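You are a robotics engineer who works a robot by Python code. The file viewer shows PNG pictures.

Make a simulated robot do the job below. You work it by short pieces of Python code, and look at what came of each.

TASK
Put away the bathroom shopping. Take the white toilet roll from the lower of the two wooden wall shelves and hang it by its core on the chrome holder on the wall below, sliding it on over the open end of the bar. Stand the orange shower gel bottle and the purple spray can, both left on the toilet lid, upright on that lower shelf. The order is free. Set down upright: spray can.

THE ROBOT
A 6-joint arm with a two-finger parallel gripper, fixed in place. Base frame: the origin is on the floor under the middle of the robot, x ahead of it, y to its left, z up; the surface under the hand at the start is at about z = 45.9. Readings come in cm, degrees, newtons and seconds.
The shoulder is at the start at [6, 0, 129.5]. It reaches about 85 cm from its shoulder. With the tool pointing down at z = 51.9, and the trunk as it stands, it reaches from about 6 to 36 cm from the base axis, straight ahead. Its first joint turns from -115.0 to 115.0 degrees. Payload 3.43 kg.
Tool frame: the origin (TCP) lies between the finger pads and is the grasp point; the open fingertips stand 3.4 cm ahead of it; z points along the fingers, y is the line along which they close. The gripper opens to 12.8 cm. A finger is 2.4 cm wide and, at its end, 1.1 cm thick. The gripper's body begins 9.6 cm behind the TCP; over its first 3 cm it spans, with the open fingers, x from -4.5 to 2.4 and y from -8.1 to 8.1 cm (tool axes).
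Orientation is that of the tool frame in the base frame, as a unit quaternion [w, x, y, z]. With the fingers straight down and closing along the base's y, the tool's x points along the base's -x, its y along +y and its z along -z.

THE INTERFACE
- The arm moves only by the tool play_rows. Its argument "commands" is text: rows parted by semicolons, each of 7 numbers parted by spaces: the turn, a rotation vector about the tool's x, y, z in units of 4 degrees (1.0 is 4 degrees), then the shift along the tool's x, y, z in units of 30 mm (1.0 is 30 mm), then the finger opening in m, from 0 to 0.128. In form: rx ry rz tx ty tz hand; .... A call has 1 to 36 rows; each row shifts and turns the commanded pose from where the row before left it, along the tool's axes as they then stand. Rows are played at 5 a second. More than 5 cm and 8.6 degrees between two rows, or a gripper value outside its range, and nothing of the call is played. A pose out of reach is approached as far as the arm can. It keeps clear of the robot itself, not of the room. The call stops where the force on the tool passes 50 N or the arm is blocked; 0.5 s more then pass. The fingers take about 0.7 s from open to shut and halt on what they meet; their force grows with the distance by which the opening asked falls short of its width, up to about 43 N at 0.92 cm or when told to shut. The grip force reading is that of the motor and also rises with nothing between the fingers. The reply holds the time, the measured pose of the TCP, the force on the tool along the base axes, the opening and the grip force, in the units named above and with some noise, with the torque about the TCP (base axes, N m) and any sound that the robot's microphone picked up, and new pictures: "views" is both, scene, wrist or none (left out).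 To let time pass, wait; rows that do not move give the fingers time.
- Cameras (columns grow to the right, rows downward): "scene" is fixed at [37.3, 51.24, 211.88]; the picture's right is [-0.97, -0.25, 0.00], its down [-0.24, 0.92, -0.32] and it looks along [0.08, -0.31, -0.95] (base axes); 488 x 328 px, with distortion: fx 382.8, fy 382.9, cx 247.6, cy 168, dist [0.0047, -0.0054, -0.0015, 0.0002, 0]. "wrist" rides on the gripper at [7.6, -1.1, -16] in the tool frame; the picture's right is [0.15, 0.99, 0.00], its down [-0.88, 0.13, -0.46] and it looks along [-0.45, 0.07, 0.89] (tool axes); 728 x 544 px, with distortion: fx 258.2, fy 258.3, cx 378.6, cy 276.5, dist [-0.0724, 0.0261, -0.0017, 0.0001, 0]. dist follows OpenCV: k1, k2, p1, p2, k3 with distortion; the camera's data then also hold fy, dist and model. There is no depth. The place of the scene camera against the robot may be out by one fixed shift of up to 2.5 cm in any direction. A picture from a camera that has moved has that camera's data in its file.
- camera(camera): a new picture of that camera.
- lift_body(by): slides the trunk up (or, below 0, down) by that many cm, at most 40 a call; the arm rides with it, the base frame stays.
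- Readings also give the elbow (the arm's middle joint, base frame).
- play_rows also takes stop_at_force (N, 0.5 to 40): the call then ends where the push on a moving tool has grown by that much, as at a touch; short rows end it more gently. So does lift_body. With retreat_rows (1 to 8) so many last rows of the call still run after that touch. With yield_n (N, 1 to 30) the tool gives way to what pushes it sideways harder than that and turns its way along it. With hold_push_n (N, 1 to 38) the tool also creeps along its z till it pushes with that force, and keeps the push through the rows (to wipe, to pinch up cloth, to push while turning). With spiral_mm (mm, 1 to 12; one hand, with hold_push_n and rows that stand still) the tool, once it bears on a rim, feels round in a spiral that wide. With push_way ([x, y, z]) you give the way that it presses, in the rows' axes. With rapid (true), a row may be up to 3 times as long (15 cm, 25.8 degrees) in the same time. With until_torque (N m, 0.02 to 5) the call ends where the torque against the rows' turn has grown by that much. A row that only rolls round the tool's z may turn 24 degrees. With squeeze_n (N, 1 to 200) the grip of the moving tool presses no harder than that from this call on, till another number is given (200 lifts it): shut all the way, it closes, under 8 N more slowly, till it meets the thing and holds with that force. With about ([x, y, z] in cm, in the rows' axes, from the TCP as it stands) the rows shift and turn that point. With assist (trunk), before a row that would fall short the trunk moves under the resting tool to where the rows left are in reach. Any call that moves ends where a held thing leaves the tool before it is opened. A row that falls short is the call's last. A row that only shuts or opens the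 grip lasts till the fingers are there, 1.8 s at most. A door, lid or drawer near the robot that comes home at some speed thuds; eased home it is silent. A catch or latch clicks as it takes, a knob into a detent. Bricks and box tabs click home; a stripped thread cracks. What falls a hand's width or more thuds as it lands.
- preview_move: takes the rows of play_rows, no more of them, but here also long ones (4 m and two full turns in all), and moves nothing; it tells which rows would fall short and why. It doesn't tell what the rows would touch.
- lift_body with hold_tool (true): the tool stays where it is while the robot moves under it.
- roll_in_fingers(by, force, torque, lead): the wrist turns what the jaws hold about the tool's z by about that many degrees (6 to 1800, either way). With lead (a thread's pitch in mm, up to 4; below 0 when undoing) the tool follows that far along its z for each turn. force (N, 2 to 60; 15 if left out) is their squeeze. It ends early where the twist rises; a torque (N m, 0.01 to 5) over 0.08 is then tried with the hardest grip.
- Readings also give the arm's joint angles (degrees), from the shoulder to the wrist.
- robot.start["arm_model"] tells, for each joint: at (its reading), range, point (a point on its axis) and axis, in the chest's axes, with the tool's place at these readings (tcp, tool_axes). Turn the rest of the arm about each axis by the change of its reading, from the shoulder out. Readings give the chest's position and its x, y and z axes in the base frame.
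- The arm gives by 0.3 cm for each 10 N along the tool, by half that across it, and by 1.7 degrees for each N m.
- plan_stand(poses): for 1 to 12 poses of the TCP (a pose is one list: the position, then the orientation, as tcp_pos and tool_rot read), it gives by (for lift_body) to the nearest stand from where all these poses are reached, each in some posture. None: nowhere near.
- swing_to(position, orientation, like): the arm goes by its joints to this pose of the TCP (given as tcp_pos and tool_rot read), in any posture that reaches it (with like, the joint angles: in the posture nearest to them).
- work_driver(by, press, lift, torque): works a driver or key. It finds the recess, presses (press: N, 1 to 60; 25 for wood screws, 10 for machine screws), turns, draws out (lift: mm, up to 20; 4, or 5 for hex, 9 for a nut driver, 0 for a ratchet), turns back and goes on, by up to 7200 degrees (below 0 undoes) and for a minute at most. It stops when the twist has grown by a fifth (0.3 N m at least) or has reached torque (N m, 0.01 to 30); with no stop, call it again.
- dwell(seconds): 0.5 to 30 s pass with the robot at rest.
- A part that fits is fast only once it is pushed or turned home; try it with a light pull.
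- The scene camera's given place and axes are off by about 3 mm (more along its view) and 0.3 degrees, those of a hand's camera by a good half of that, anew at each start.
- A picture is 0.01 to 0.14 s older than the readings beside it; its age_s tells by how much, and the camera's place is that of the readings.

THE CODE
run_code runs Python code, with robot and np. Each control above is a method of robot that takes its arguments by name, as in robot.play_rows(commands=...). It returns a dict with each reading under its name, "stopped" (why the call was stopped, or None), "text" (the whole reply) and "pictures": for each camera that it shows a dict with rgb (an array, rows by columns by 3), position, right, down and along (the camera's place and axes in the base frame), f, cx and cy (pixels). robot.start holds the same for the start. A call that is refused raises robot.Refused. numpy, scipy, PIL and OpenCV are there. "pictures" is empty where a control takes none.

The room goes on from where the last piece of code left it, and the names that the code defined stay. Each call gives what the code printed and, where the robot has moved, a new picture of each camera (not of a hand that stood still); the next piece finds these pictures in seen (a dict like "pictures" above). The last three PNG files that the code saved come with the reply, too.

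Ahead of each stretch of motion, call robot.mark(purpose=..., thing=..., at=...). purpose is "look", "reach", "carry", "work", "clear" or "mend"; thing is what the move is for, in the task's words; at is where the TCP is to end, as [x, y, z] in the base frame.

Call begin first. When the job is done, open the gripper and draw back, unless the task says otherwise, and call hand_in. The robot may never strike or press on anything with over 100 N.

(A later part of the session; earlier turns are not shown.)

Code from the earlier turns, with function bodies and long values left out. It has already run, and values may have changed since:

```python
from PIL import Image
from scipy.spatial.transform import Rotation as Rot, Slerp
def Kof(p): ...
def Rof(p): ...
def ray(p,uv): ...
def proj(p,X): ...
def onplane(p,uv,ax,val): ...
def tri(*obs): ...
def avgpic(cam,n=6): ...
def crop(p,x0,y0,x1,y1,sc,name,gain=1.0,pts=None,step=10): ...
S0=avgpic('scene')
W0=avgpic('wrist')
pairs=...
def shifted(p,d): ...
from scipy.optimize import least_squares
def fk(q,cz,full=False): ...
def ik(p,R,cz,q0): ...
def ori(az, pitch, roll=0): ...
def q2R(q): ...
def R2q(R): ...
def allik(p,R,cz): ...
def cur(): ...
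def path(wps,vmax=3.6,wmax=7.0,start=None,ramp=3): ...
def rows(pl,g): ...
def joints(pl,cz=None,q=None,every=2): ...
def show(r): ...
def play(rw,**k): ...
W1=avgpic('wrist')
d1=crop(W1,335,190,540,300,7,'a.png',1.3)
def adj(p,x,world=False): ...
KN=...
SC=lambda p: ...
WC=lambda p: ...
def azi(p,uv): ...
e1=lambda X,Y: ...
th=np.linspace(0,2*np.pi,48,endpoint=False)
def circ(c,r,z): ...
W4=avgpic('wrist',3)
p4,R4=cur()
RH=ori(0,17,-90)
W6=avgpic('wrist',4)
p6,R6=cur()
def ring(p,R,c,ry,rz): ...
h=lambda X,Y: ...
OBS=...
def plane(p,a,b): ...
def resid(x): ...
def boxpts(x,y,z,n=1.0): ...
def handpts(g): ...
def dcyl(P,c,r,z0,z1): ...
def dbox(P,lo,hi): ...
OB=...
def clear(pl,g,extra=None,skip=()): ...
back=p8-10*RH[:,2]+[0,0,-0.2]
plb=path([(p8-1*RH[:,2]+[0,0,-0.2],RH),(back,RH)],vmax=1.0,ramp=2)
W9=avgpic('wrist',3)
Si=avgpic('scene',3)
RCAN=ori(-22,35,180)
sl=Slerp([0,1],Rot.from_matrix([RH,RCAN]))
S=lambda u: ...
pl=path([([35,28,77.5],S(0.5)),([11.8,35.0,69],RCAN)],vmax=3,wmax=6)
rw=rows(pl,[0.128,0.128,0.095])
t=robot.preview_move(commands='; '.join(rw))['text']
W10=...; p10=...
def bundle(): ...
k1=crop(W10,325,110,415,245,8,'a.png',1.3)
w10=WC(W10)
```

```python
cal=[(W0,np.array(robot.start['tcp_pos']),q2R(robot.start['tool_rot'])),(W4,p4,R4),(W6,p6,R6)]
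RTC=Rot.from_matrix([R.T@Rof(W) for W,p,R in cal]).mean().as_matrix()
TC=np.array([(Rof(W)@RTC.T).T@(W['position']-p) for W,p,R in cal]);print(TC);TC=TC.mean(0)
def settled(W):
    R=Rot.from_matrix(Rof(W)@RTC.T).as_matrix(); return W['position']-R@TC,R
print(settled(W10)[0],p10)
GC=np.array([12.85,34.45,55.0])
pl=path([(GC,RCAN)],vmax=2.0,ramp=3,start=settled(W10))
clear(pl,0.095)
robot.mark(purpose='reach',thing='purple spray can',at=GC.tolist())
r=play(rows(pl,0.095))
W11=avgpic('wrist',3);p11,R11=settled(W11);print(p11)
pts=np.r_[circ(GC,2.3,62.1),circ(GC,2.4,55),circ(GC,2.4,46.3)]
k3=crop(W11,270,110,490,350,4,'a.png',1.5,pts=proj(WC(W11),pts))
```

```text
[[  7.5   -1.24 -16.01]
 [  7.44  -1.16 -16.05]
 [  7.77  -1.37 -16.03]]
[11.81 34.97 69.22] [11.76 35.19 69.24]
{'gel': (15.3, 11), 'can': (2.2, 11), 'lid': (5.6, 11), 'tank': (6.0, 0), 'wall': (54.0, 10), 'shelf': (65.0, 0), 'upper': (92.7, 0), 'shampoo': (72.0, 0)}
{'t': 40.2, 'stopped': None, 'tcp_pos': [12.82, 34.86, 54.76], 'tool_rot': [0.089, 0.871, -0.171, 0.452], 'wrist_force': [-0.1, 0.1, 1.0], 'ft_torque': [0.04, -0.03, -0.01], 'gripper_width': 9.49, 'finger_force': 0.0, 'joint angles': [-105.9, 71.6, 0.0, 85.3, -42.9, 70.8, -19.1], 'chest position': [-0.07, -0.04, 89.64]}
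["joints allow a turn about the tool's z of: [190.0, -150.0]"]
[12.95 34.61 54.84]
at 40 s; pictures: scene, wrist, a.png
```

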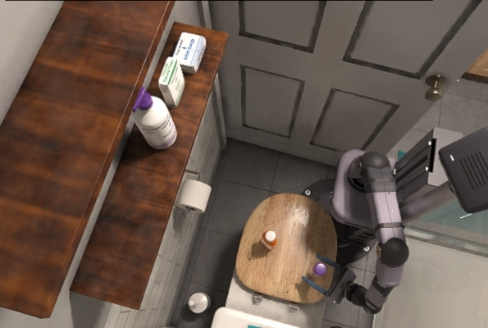

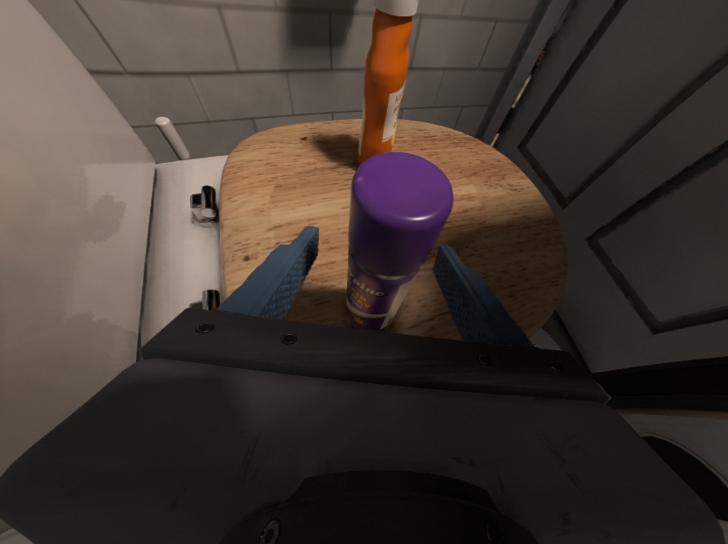

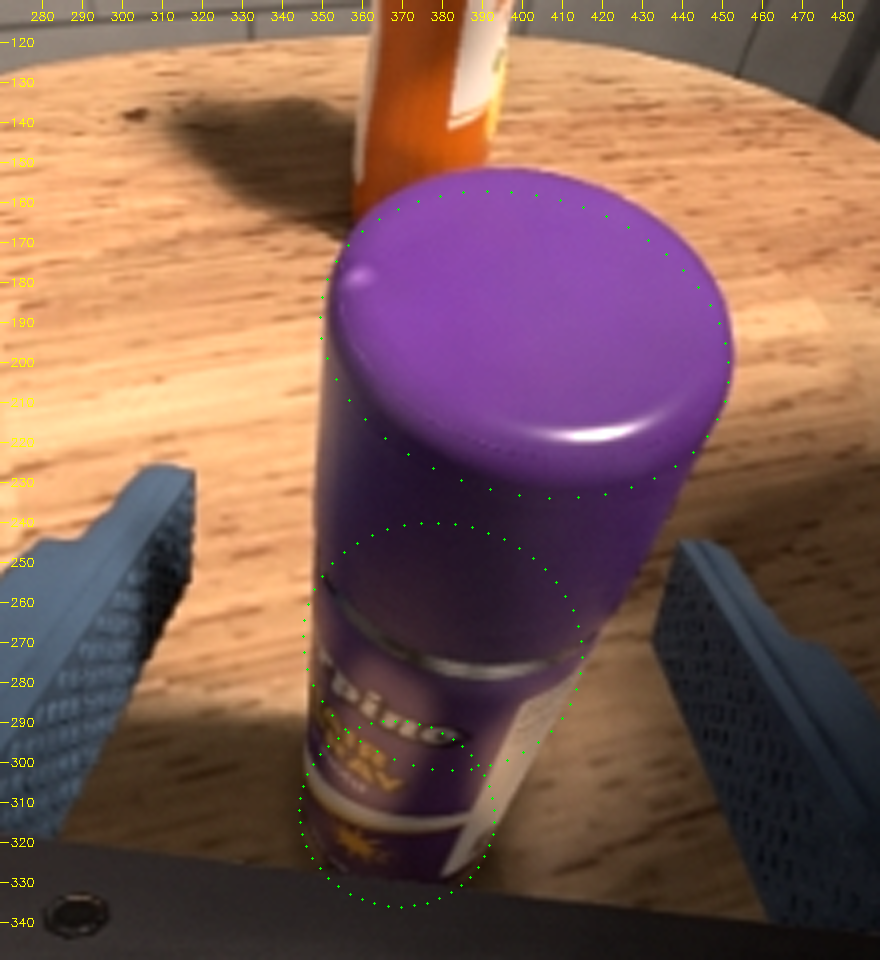

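```python
r=play(['0 0 0 0 0.085 0 0.075','0 0 0 0 0 0 0.0','0 0 0 0 0 0 0.0'],squeeze_n=25)
W12=avgpic('wrist',3);p12,R12=settled(W12);print(p12)
k3=crop(W12,270,110,490,350,4,'a.png',1.5,pts=proj(WC(W12),pts))
print(tri((WC(W10),h(627,406)),(WC(W11),k3(136,115)),(SC(S0),pairs['knot1'][0])))
print(tri((WC(W11),(246,257.5)),(SC(S0),pairs['knot2'][0])))
```

```text
{'t': 42.5, 'stopped': None, 'tcp_pos': [12.64, 34.6, 54.79], 'tool_rot': [0.087, 0.872, -0.172, 0.451], 'wrist_force': [0.2, 0.4, -0.2], 'ft_torque': [-0.01, -0.01, -0.02], 'gripper_width': 4.71, 'finger_force': 24.7, 'joint angles': [-106.2, 70.9, 0.0, 86.7, -43.0, 70.0, -18.3], 'chest position': [-0.07, -0.04, 89.64]}
['mean force: [-0.23, 0.12, 0.16]', "joints allow a turn about the tool's z of: [190.0, -150.0]"]
[12.76 34.4  54.78]
(array([40.03, 36.15, 46.32]), [0.03, 0.06, 0.04])
(array([21.67, 45.11, 46.48]), [0.02, 0.02])
at 43 s; pictures: scene, wrist, a.png
```

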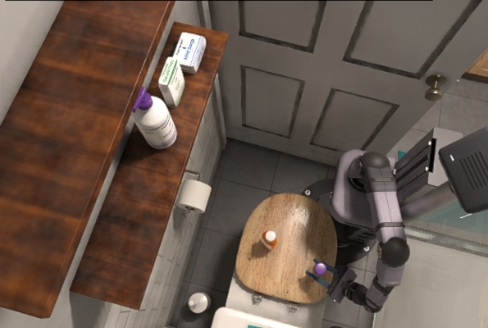

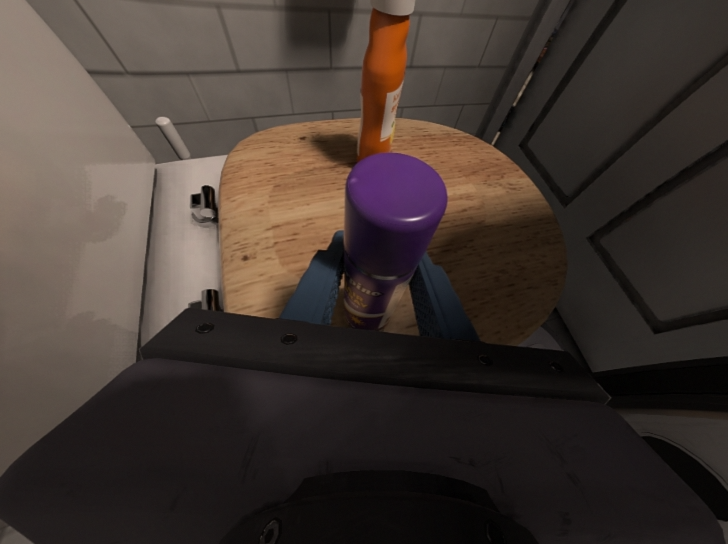

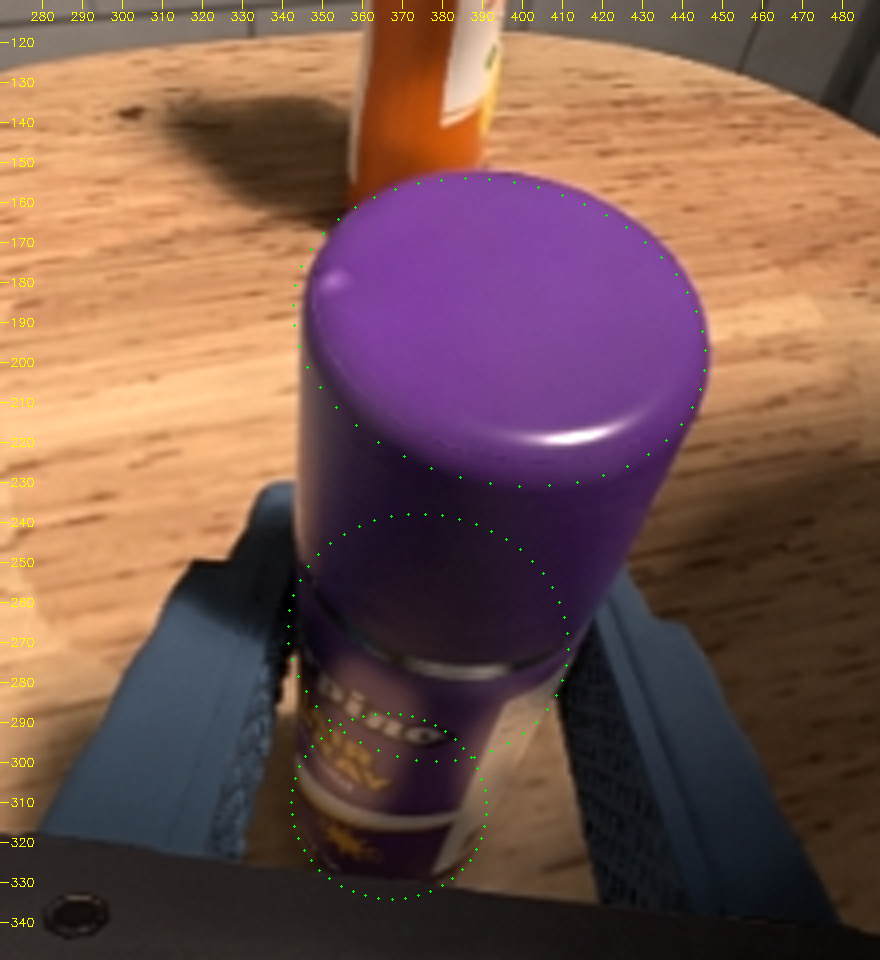

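```python
def Rz(a): return Rot.from_euler('z',a,degrees=True).as_matrix()
canpts=(np.vstack([circ(GC,2.45,z)[::4] for z in np.linspace(46.3,62.4,9)])-p12)@R12
RS=ori(20,35,180)
pl=path([([13.6,34.6,62],RCAN),([24,36.5,80],ori(-10,35,180)),([48,39,101.5],ori(14,35,180))],vmax=3.6,start=(p12,R12))
q=joints(pl,every=4);clear(pl,0.047,canpts,skip=['can'])
rw=rows(pl,0.0);print(len(rw),robot.preview_move(commands='; '.join(rw))['text'])
pl2=path([([61,43,141],ori(19,35,180)),([64,44,139.6],RS),([64,44,138.4],RS)],start=(pl[-1][0]+[0,0,40],pl[-1][1]),vmax=2)
q=joints(pl2,cz=129.6,q=q);clear(pl2,0.08,canpts,skip=['can'])
print(robot.plan_stand(poses=[[float(v) for v in [*pl2[i][0],*R2q(pl2[i][1])]] for i in (0,7,9,-1)])['text'])
```

```text
0 [12.8 34.4 54.8] [-106.   71.   87.  -43.   70.  -18.] dq0 wr [-6. 42. 69.] cam [ 5. 39. 70.] 
4 [14.  34.7 63.6] [-105.   56.   97.  -44.   73.  -23.] dq6 wr [-5. 42. 78.] cam [ 6. 39. 79.] 
8 [20.9 36.  76. ] [-97.  34. 108. -53.  74. -37.] dq5 wr [ 1. 41. 90.] cam [13. 39. 91.] 
12 [30.  37.3 87. ] [-85.  17. 110. -62.  68. -59.] dq6 wr [  9.  38. 101.] cam [ 21.  39. 102.] 
16 [40.6 38.4 96.5] [-68.  10. 100. -61.  55. -88.] dq8 wr [ 20.  36. 111.] cam [ 32.  38. 112.] 
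20 [ 48.   39.  101.5] [ -57.   13.   87.  -51.   46. -112.] dq3 wr [ 28.  34. 116.] cam [ 39.  38. 117.] 
{'gel': (9.8, 9), 'lid': (-0.2, 0), 'tank': (6.5, 3), 'wall': (20.1, 20), 'shelf': (17.7, 20), 'upper': (47.2, 20), 'shampoo': (26.3, 20)}
20 every row is in reach
0 [ 48.   39.  141.5] [ -57.   13.   87.  -51.   46. -112.] dq0 wr [ 28.  34. 156.] cam [ 39.  38. 157.] 
2 [ 49.3  39.4 141.5] [ -56.   15.   85.  -49.   45. -114.] dq2 wr [ 29.  34. 156.] cam [ 41.  38. 157.] 
4 [ 52.4  40.3 141.5] [ -53.   20.   78.  -46.   44. -120.] dq4 wr [ 33.  35. 156.] cam [ 44.  39. 157.] 
6 [ 55.9  41.4 141.3] [ -49.   26.   69.  -41.   43. -128.] dq5 wr [ 36.  35. 156.] cam [ 47.  40. 157.] 
8 [ 59.5  42.5 141.1] [ -47.   33.   58.  -35.   43. -136.] dq6 wr [ 40.  36. 156.] cam [ 51.  41. 157.] 
10 [ 62.9  43.6 140.5] [ -44.   42.   44.  -29.   46. -144.] dq8 wr [ 44.  37. 155.] cam [ 54.  42. 156.] 
12 [ 64.   44.  138.9] [ -44.   45.   42.  -28.   44. -145.] dq3 wr [ 45.  37. 153.] cam [ 55.  42. 154.] 
13 [ 64.   44.  138.4] [ -44.   45.   44.  -29.   43. -144.] dq1 wr [ 45.  37. 153.] cam [ 55.  42. 154.] 
{'gel': (69.6, 0), 'lid': (85.3, 13), 'tank': (47.5, 13), 'wall': (3.3, 13), 'shelf': (-0.1, 13), 'upper': (5.6, 11), 'shampoo': (9.4, 11)}
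by: None
at 43 s; pictures: scene, wrist
```

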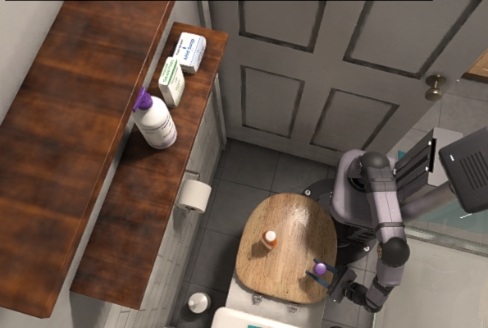

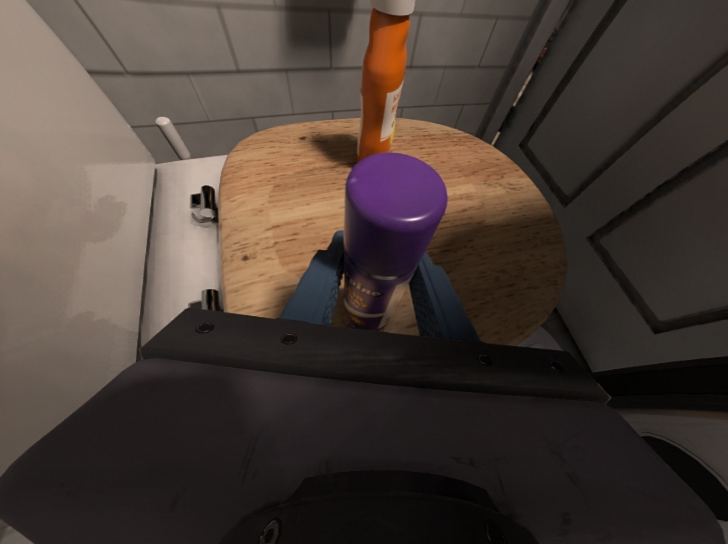

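```python
print(robot.preview_move(commands='; '.join(rw+rows(pl2,0.0)))['text'])
for i in (0,7,9,-1): print(robot.plan_stand(poses=[[float(v) for v in [*(pl2[i][0]-[0,0,40]),*R2q(pl2[i][1])]]])['text'])
```

```text
every row is in reach
by: 0.0
by: 20.0
by: 20.0
by: 20.0
at 43 s; pictures: scene, wrist
```

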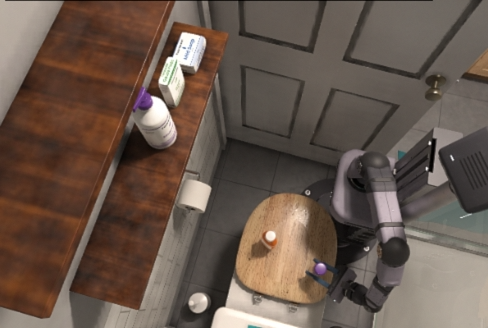

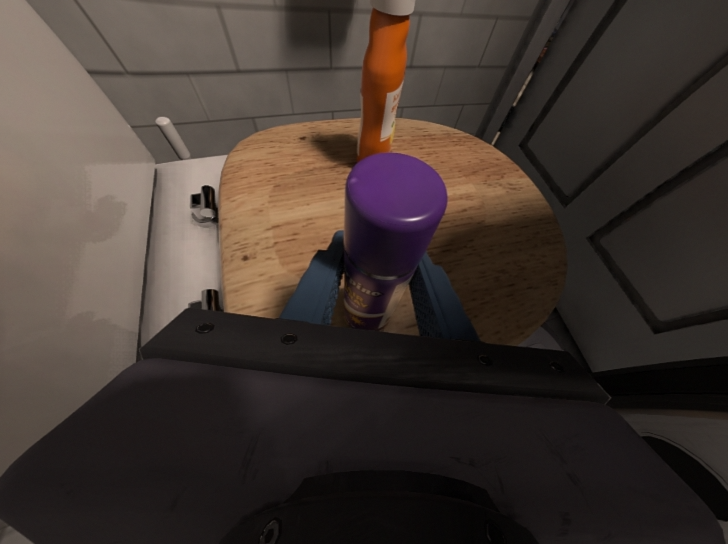

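```python
robot.mark(purpose='carry',thing='purple spray can',at=[64,44,138.4])
r=play(rw)
if r['stopped'] is None and r['gripper_width']>4:
    r=show(robot.lift_body(by=40))
W13=avgpic('wrist',3);p13,R13=settled(W13);print(p13)
ptsT=(pts-p12)@R12
k3=crop(W13,150,40,620,360,3,'a.png',1.3,pts=proj(WC(W13),np.r_[p13+ptsT@R13.T,circ([64,44],2.4,130),[[57.5,y,130] for y in range(20,60)]]),step=20)
```

```text
{'t': 46.9, 'stopped': None, 'tcp_pos': [48.14, 39.35, 101.56], 'tool_rot': [-0.056, 0.881, 0.11, 0.457], 'wrist_force': [-0.4, 0.3, -0.7], 'ft_torque': [0.01, 0.02, 0.02], 'gripper_width': 4.71, 'finger_force': 24.0, 'joint angles': [-57.1, 13.7, 0.0, 85.9, -50.0, 46.7, -112.7], 'chest position': [-0.06, -0.02, 89.64]}
["joints allow a turn about the tool's z of: [280.0, -60.0]"]
{'t': 52.2, 'stopped': None, 'tcp_pos': [48.01, 39.37, 141.6], 'tool_rot': [-0.056, 0.881, 0.111, 0.457], 'wrist_force': [-0.1, -0.2, -1.1], 'ft_torque': [-0.01, -0.01, 0.01], 'gripper_width': 4.71, 'finger_force': 24.5, 'joint angles': [-57.1, 13.7, 0.0, 85.9, -50.0, 46.7, -112.7], 'chest position': [0.06, -0.04, 129.52]}
[ 48.1   39.2  141.49]
at 52 s; pictures: scene, wrist, a.png
```

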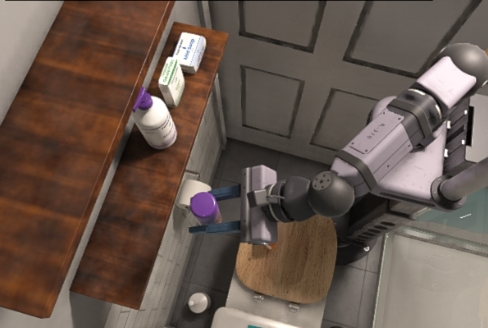

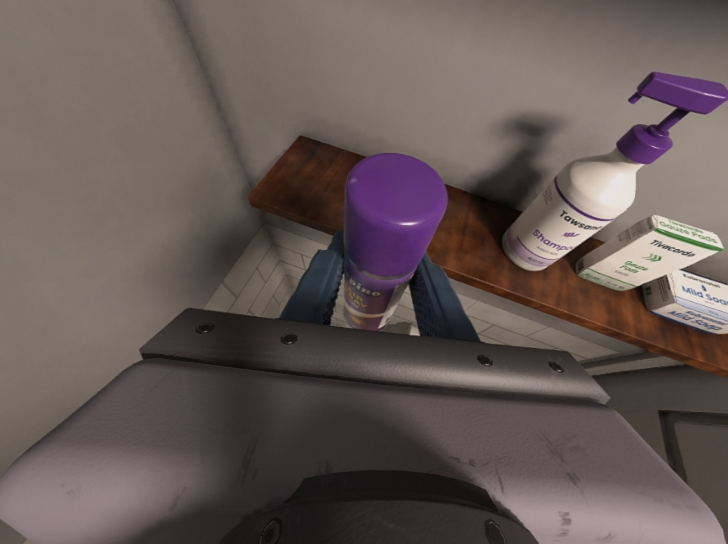

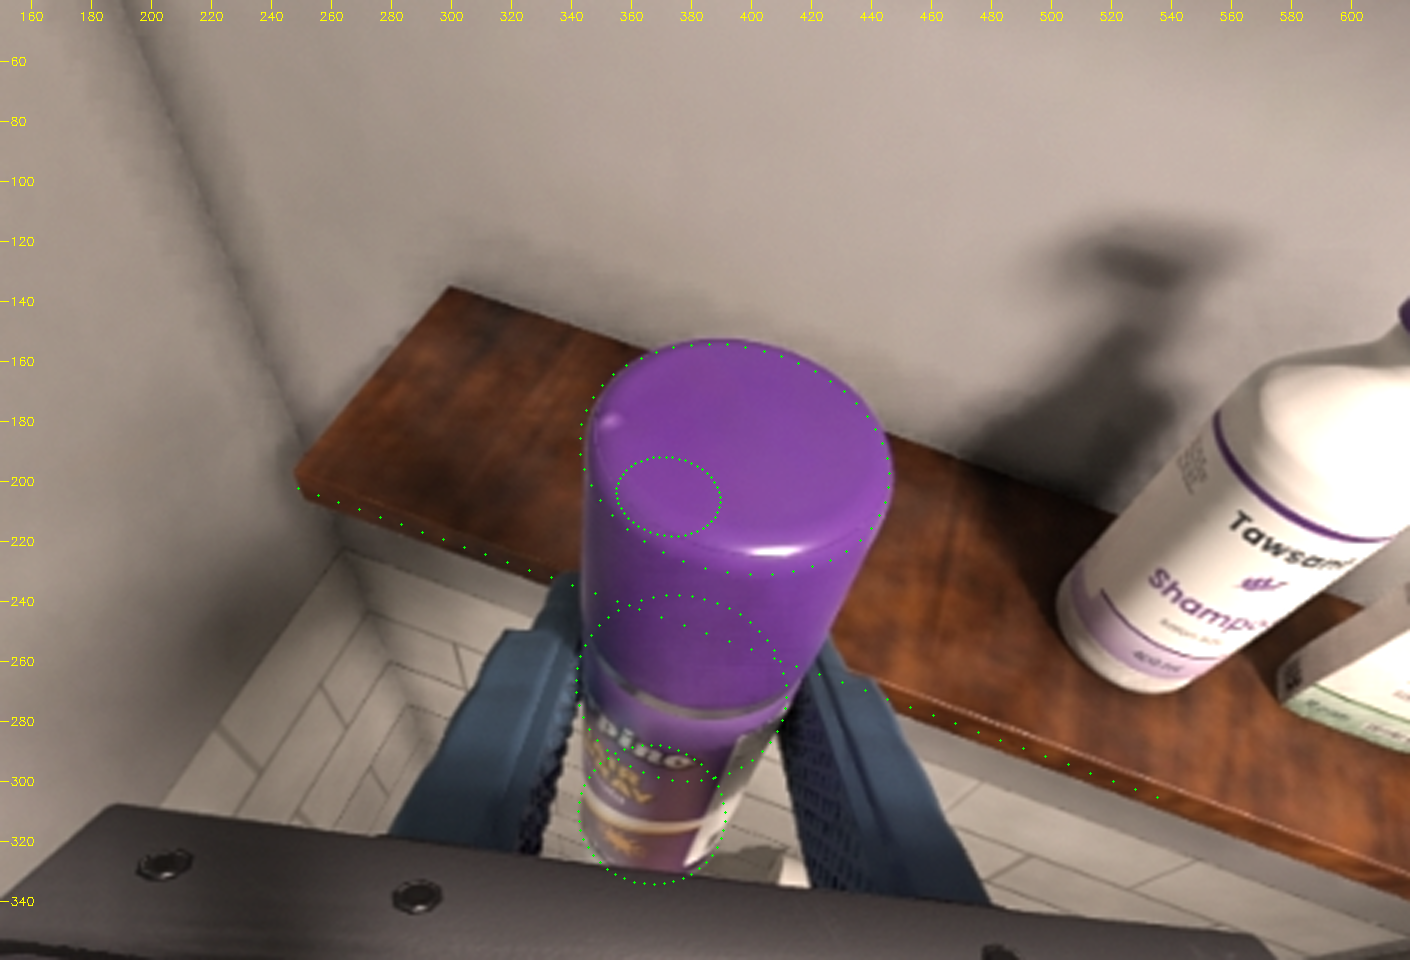

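```python
a=tri((WC(W1),d1(1340,308)),(WC(W13),k3(293,470)));b=tri((WC(W1),d1(965,346)),(WC(W13),k3(450,287)));print(a,b)
zs=(a[0][2]+b[0][2])/2; zt=zs+8.45; print(zs)
assert abs(zs-130)<0.8
PC=np.array([64.3,44,zt])
robot.mark(purpose='carry',thing='purple spray can',at=PC.round(1).tolist())
pl2=path([([61.5,43.1,141.2],ori(19,35,180)),(PC+[0,0,1.3],RS)],start=(p13,R13),vmax=2,ramp=4)
rw=rows(pl2,0.0); t=robot.preview_move(commands='; '.join(rw))['text']; print(t)
if 'every row is in reach' in t:
    r=play(rw)
    pl3=path([(PC-[0,0,0.8],RS)],start=pl2[-1],vmax=0.22,ramp=0)
    r=play(rows(pl3,0.0),stop_at_force=2.5)
    W14=avgpic('wrist',3);p14,R14=settled(W14);print(p14,R14@R12.T@[0,0,1])
    k3=crop(W14,270,110,490,350,4,'a.png',1.5,pts=proj(WC(W14),p14+ptsT@R14.T))
```

```text
(array([ 58.41,  59.96, 129.8 ]), [0.06, 0.06]) (array([ 72.99,  59.9 , 129.85]), [0.17, 0.17])
129.8235756636852
every row is in reach
{'t': 55.4, 'stopped': None, 'tcp_pos': [64.25, 44.08, 139.73], 'tool_rot': [-0.081, 0.873, 0.154, 0.455], 'wrist_force': [0.5, -0.1, -2.3], 'ft_torque': [0.02, 0.01, -0.01], 'gripper_width': 4.71, 'finger_force': 24.7, 'joint angles': [-43.5, 46.6, 0.0, 37.6, -26.6, 46.4, -147.0], 'chest position': [0.07, -0.04, 129.51]}
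["joints allow a turn about the tool's z of: [320.0, -20.0]"]
{'t': 57.2, 'stopped': "stopped in row 6: the force on the tool changed by as much as was asked; the commanded pose now lies on the row's line, as far along as the tool got", 'tcp_pos': [64.31, 44.12, 138.86], 'tool_rot': [-0.081, 0.873, 0.154, 0.455], 'wrist_force': [-0.4, -0.4, -0.1], 'ft_torque': [-0.01, 0.04, 0.0], 'gripper_width': 4.71, 'finger_force': 24.4, 'joint angles': [-43.5, 45.9, 0.0, 40.1, -27.5, 44.7, -145.7], 'chest position': [0.04, -0.07, 129.51]}
["joints allow a turn about the tool's z of: [310.0, -20.0]", "stopped in row 6: the force on the tool changed by as much as was asked; the commanded pose now lies on the row's line, as far along as the tool got"]
[ 64.37  43.9  138.93] [-0.01  0.    1.  ]
at 57 s; pictures: scene, wrist, a.png
```

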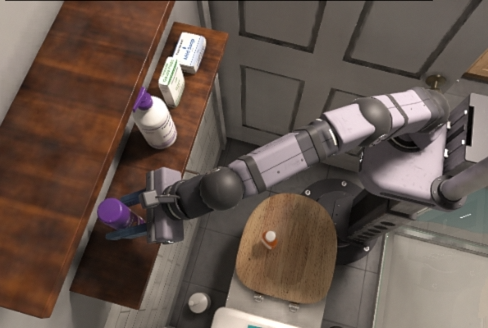

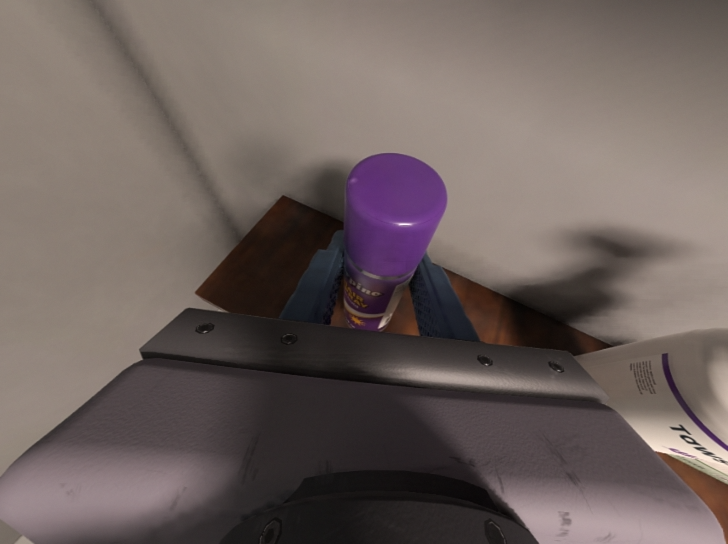

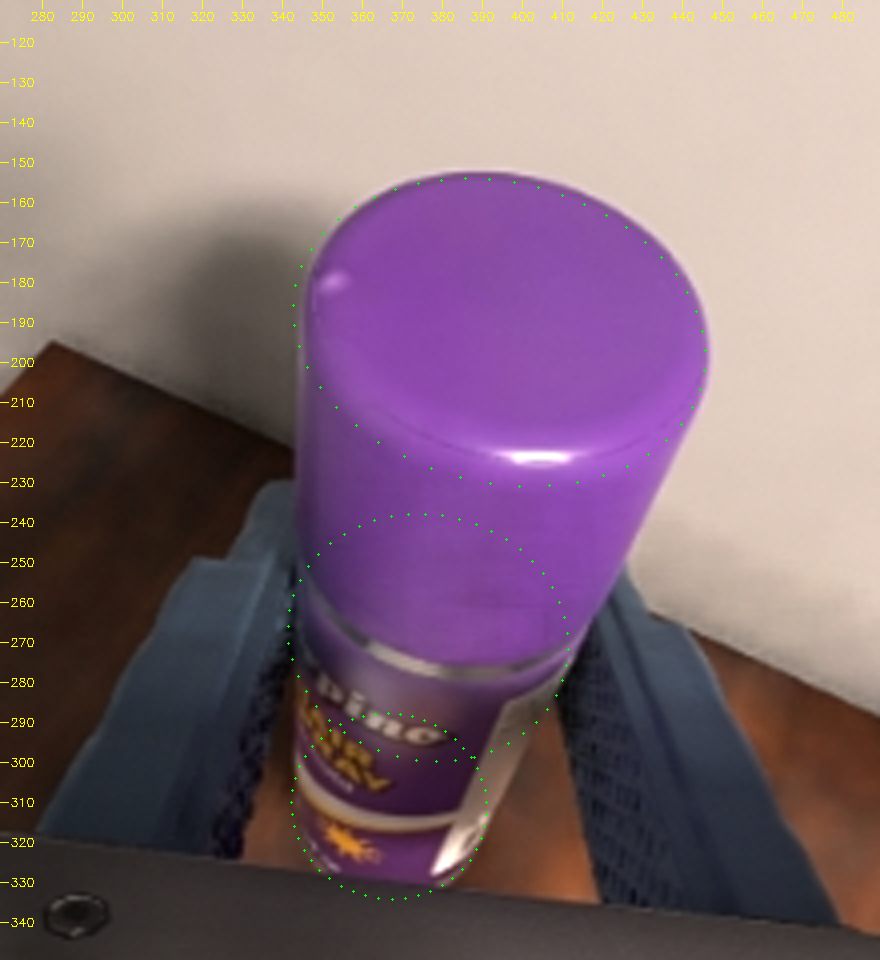

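```python
r=show(robot.dwell(seconds=0.6))
print(tri((WC(W1),d1(965,346)),(WC(W14),k3(51,341))),onplane(WC(W14),k3(51,341),0,72.9),onplane(WC(W14),(195,292),0,58.2))
```

```text
{'t': 57.8, 'stopped': None, 'tcp_pos': [64.32, 44.13, 138.86], 'tool_rot': [-0.081, 0.874, 0.155, 0.453], 'wrist_force': [-0.2, 0.2, 0.5], 'ft_torque': [-0.04, 0.03, 0.02], 'gripper_width': 4.71, 'finger_force': 25.1, 'joint angles': [-43.5, 45.9, 0.0, 40.1, -27.5, 44.7, -145.8], 'chest position': [0.06, -0.06, 129.51]}
['mean force: [0.26, -0.23, 0.04]']
(array([ 73.28,  60.13, 129.76]), [0.13, 0.13]) [ 72.9   59.56 130.36] [ 58.2   58.26 132.05]
at 58 s; pictures: scene, wrist
```

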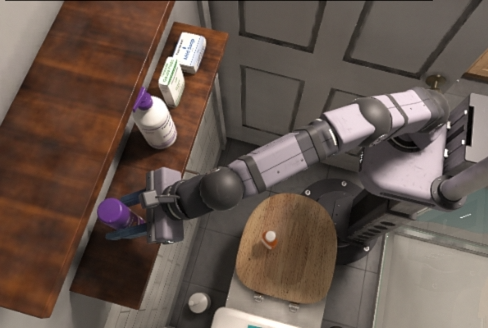

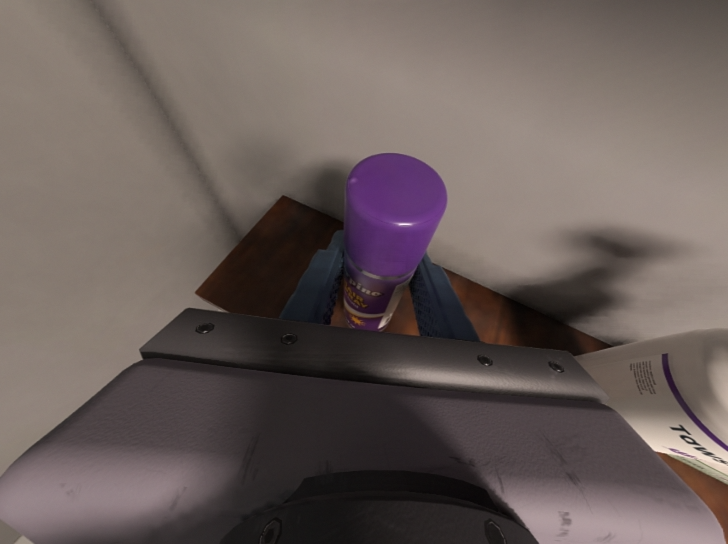

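```python
p,R=cur()
bk=p-13*np.array([np.cos(np.radians(20)),np.sin(np.radians(20)),0])+[0,0,0.5]
robot.mark(purpose='clear',thing='purple spray can',at=bk.round(1).tolist())
pl=path([(bk,RS)],vmax=2.2,ramp=3)
r=play(['0 0 0 0 0 0 0.055','0 0 0 0 0 0 0.095']+rows(pl,0.095))
W15=avgpic('wrist',3);p15,R15=settled(W15)
OB['can']=('c',[64.4,44],2.5,130,146.5)
k3=crop(W15,250,40,520,340,3,'a.png',1.3,pts=proj(WC(W15),np.r_[circ([64.4,44],2.3,146.2),circ([64.4,44],2.4,130)]),step=20)
GG=np.array([33.84,27.44])
def ell(a,b,yaw,z,n=2.4):
    c,s_=np.cos(th),np.sin(th); P=np.c_[a*np.sign(c)*np.abs(c)**(2/n),b*np.sign(s_)*np.abs(s_)**(2/n),0*th]@Rz(yaw).T; return P+[*GG,z]
crop(S0,252,222,288,258,22,'b.png',1.3,pts=proj(SC(S0),ell(3.6,2.1,-38,58)))
crop(W11,340,0,440,180,6,'c.png',1.3,pts=proj(WC(W11),np.r_[ell(3.6,2.1,-38,58),ell(3.6,2.1,-38,49)]))
```

```text
{'t': 60.8, 'stopped': None, 'tcp_pos': [51.96, 39.71, 139.23], 'tool_rot': [-0.08, 0.873, 0.152, 0.457], 'wrist_force': [-0.3, -0.4, 0.0], 'ft_torque': [0.0, -0.03, -0.01], 'gripper_width': 9.51, 'finger_force': 0.0, 'joint angles': [-51.0, 16.6, 0.0, 86.6, -47.2, 35.4, -119.5], 'chest position': [0.03, -0.07, 129.51]}
["joints allow a turn about the tool's z of: [290.0, -50.0]"]
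at 61 s; pictures: scene, wrist, a.png, b.png, c.png
```

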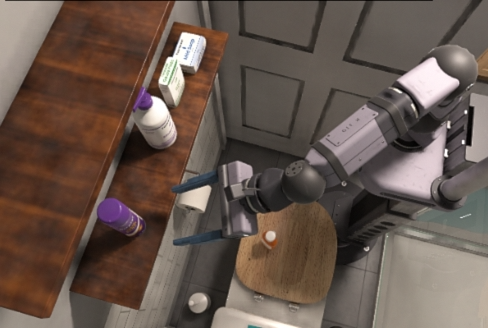

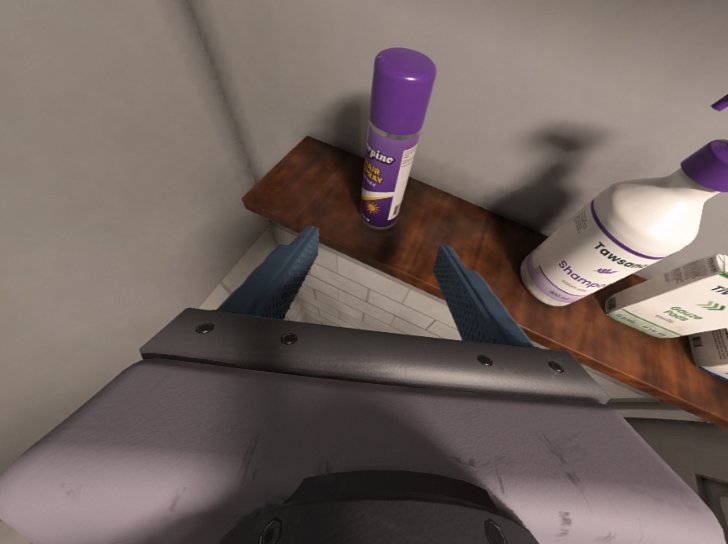

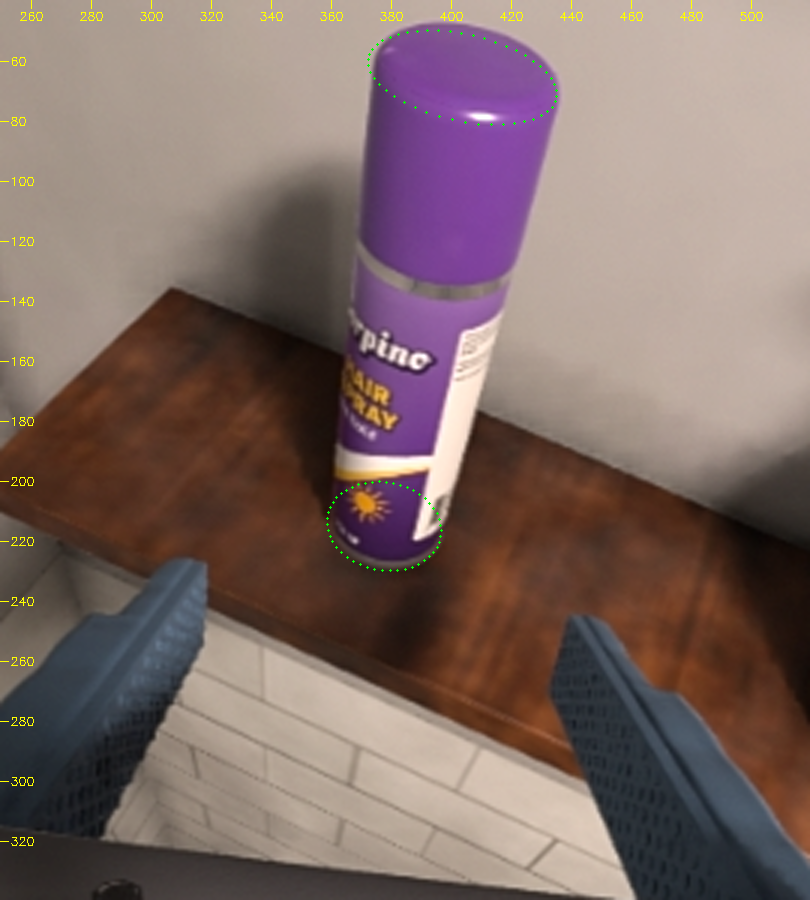

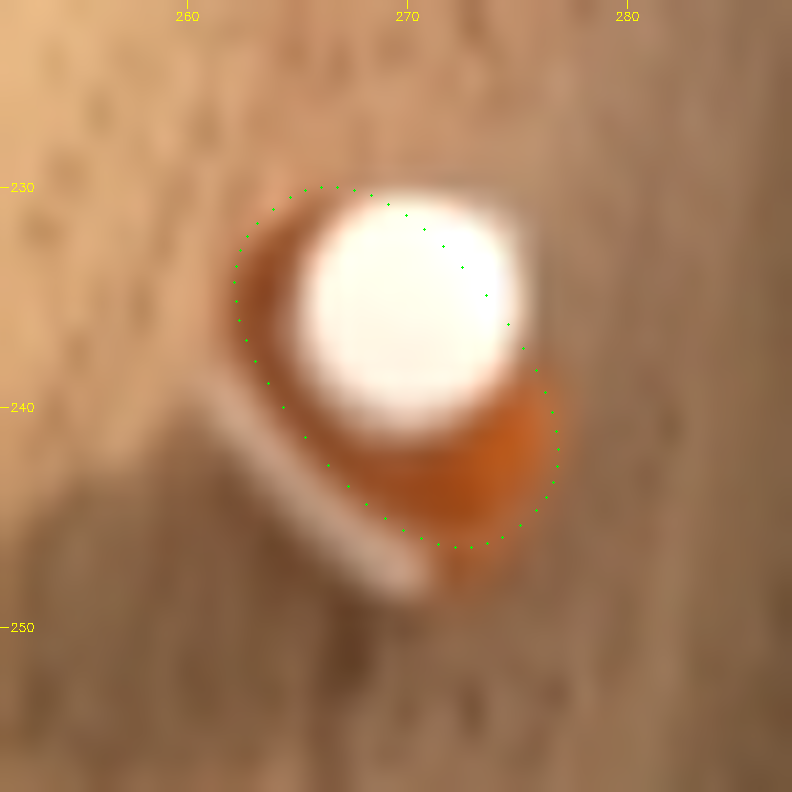

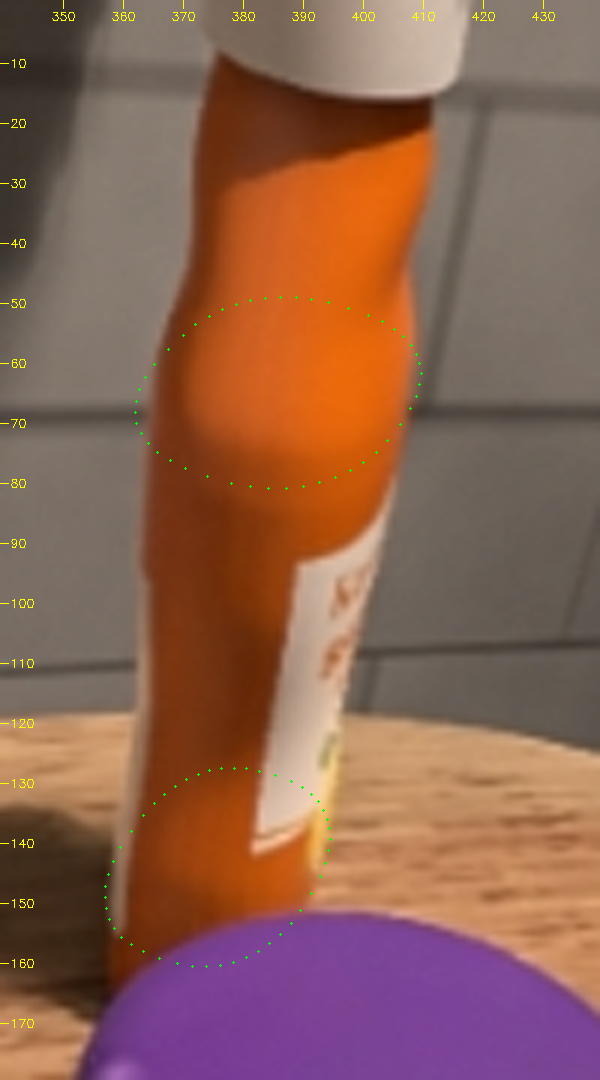

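```python
RGEL=ori(-32,35,180)
dirg=np.array([np.cos(np.radians(-32)),np.sin(np.radians(-32)),0])
pre=np.array([*GG,110.0])-4*dirg
pl=path([([45,36.6,133.5],ori(6,35,180)),(pre,RGEL)],vmax=3.6,start=(p15,R15))
q=joints(pl,every=4);clear(pl,0.095)
clear([(pre-[0,0,d],RGEL) for d in range(0,41,5)],0.095)
rw=rows(pl,0.095); t=robot.preview_move(commands='; '.join(rw))['text']; print(t)
if 'every row is in reach' in t:
    robot.mark(purpose='reach',thing='orange shower gel bottle',at=[33.8,27.4,56])
    r=play(rw)
    if r['stopped'] is None: r=show(robot.lift_body(by=-40))
    W16=avgpic('wrist',4);p16,R16=settled(W16);print(p16)
    m1=crop(W16,320,170,440,340,6,'a.png',1.3,pts=proj(WC(W16),np.r_[ell(3.5,2.0,-32,58),circ(GG,2.0,64.6)]))
```

```text
0 [ 52.   39.5 139.3] [ -51.   16.   87.  -47.   35. -120.] dq0 wr [ 33.  33. 154.] cam [ 43.  38. 155.] 
4 [ 45.6  36.8 134.1] [-61.  13. 101. -64.  47. -88.] dq11 wr [ 25.  34. 148.] cam [ 37.  37. 149.] 
8 [ 37.3  33.  123.6] [-73.  21. 111. -65.  64. -55.] dq7 wr [ 17.  37. 138.] cam [ 29.  36. 139.] 
12 [ 31.3  30.1 112.4] [-80.  39. 109. -56.  70. -33.] dq4 wr [ 13.  40. 127.] cam [ 24.  35. 128.] 
14 [ 30.4  29.6 110. ] [-80.  43. 107. -54.  70. -30.] dq1 wr [ 13.  40. 124.] cam [ 24.  35. 125.] 
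{'gel': (42.6, 14), 'can': (8.3, 0), 'lid': (60.6, 14), 'tank': (29.1, 14), 'wall': (15.1, 0), 'shelf': (6.2, 2), 'upper': (13.8, 0), 'shampoo': (11.3, 0)}
{'gel': (2.9, 8), 'can': (34.3, 0), 'lid': (20.6, 8), 'tank': (7.5, 8), 'wall': (35.7, 8), 'shelf': (27.7, 0), 'upper': (48.4, 0), 'shampoo': (34.2, 0)}
every row is in reach
{'t': 64.0, 'stopped': None, 'tcp_pos': [30.64, 29.5, 110.01], 'tool_rot': [0.128, 0.854, -0.242, 0.443], 'wrist_force': [-0.1, -0.8, -0.8], 'ft_torque': [-0.03, -0.02, 0.02], 'gripper_width': 9.51, 'finger_force': 0.0, 'joint angles': [-80.0, 43.0, 0.0, 106.9, -54.0, 70.0, -29.9], 'chest position': [0.06, -0.07, 129.51]}
["joints allow a turn about the tool's z of: [200.0, -140.0]"]
{'t': 69.2, 'stopped': None, 'tcp_pos': [30.62, 29.49, 70.15], 'tool_rot': [0.128, 0.854, -0.241, 0.443], 'wrist_force': [1.3, 0.2, -0.9], 'ft_torque': [0.02, 0.0, -0.02], 'gripper_width': 9.51, 'finger_force': 0.0, 'joint angles': [-79.9, 42.9, 0.0, 107.0, -54.1, 70.0, -30.1], 'chest position': [0.01, 0.05, 89.62]}
[30.6  29.14 70.21]
at 69 s; pictures: scene, wrist, a.png
```

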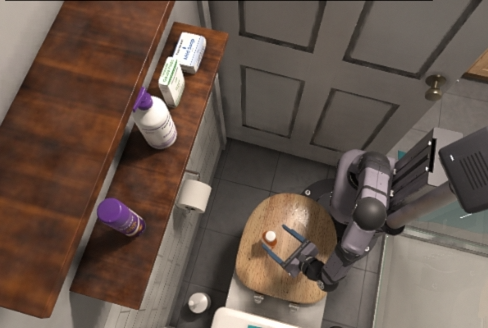

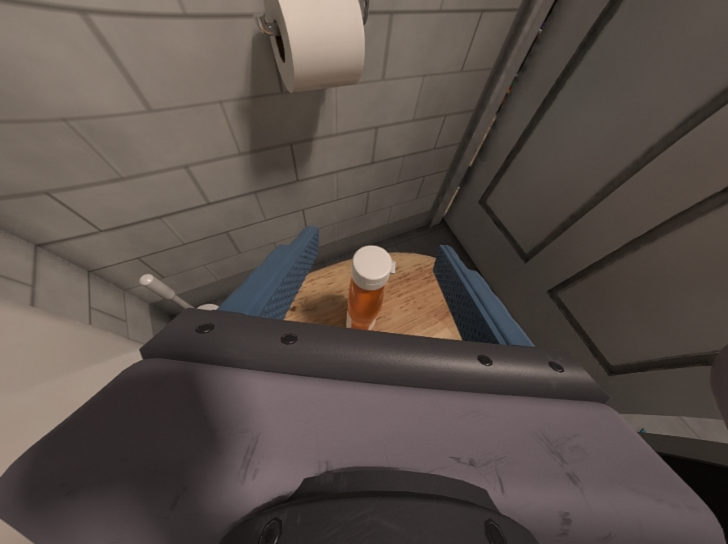

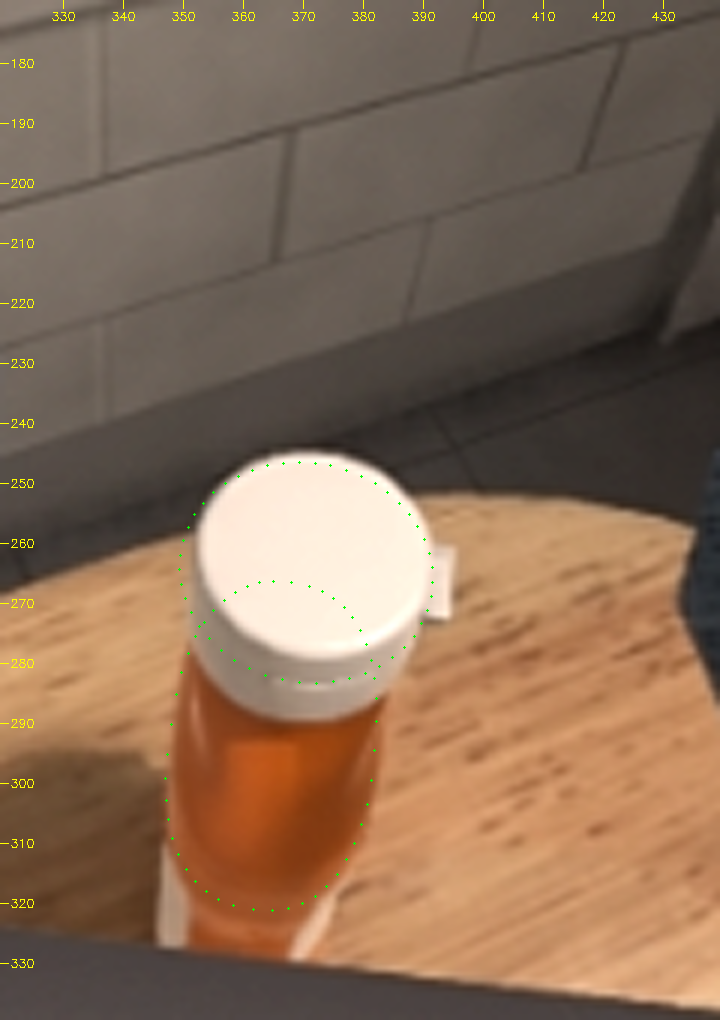

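```python
X,e=tri((WC(W16),m1(315,554)),(WC(W10),k1(427,148)),(SC(S0),pairs['gelcap'][0]));print(X,e)
GG=(X[:2]+np.array([33.84,27.44]))/2
GP=np.array([*GG,56.0])
robot.mark(purpose='reach',thing='orange shower gel bottle',at=GP.round(1).tolist())
pl=path([(GP,RGEL)],vmax=2.0,ramp=3)
clear(pl,0.095)
r=play(rows(pl,0.095))
W17=avgpic('wrist',3);p17,R17=settled(W17);print(p17)
ptsG=np.r_[ell(3.5,2.0,-32,58),circ(GG,1.9,64.7),ell(3.3,1.9,-32,46.3)]
m2=crop(W17,270,70,490,350,4,'a.png',1.3,pts=proj(WC(W17),ptsG))
```

```text
[33.91 27.39 64.72] [0.13, 0.04, 0.12]
{'gel': (1.0, 4), 'can': (55.7, 0), 'lid': (6.6, 11), 'tank': (7.7, 0), 'wall': (32.3, 11), 'shelf': (50.4, 0), 'upper': (81.8, 0), 'shampoo': (56.5, 0)}
{'t': 71.8, 'stopped': None, 'tcp_pos': [33.9, 27.45, 55.74], 'tool_rot': [0.13, 0.851, -0.247, 0.445], 'wrist_force': [-0.3, 0.5, -0.9], 'ft_torque': [0.01, -0.04, 0.01], 'gripper_width': 9.51, 'finger_force': 0.1, 'joint angles': [-74.8, 66.0, 0.0, 98.7, -64.1, 61.0, -16.8], 'chest position': [0.01, 0.03, 89.66]}
["joints allow a turn about the tool's z of: [190.0, -150.0]"]
[33.86 27.2  56.02]
at 72 s; pictures: scene, wrist, a.png
```

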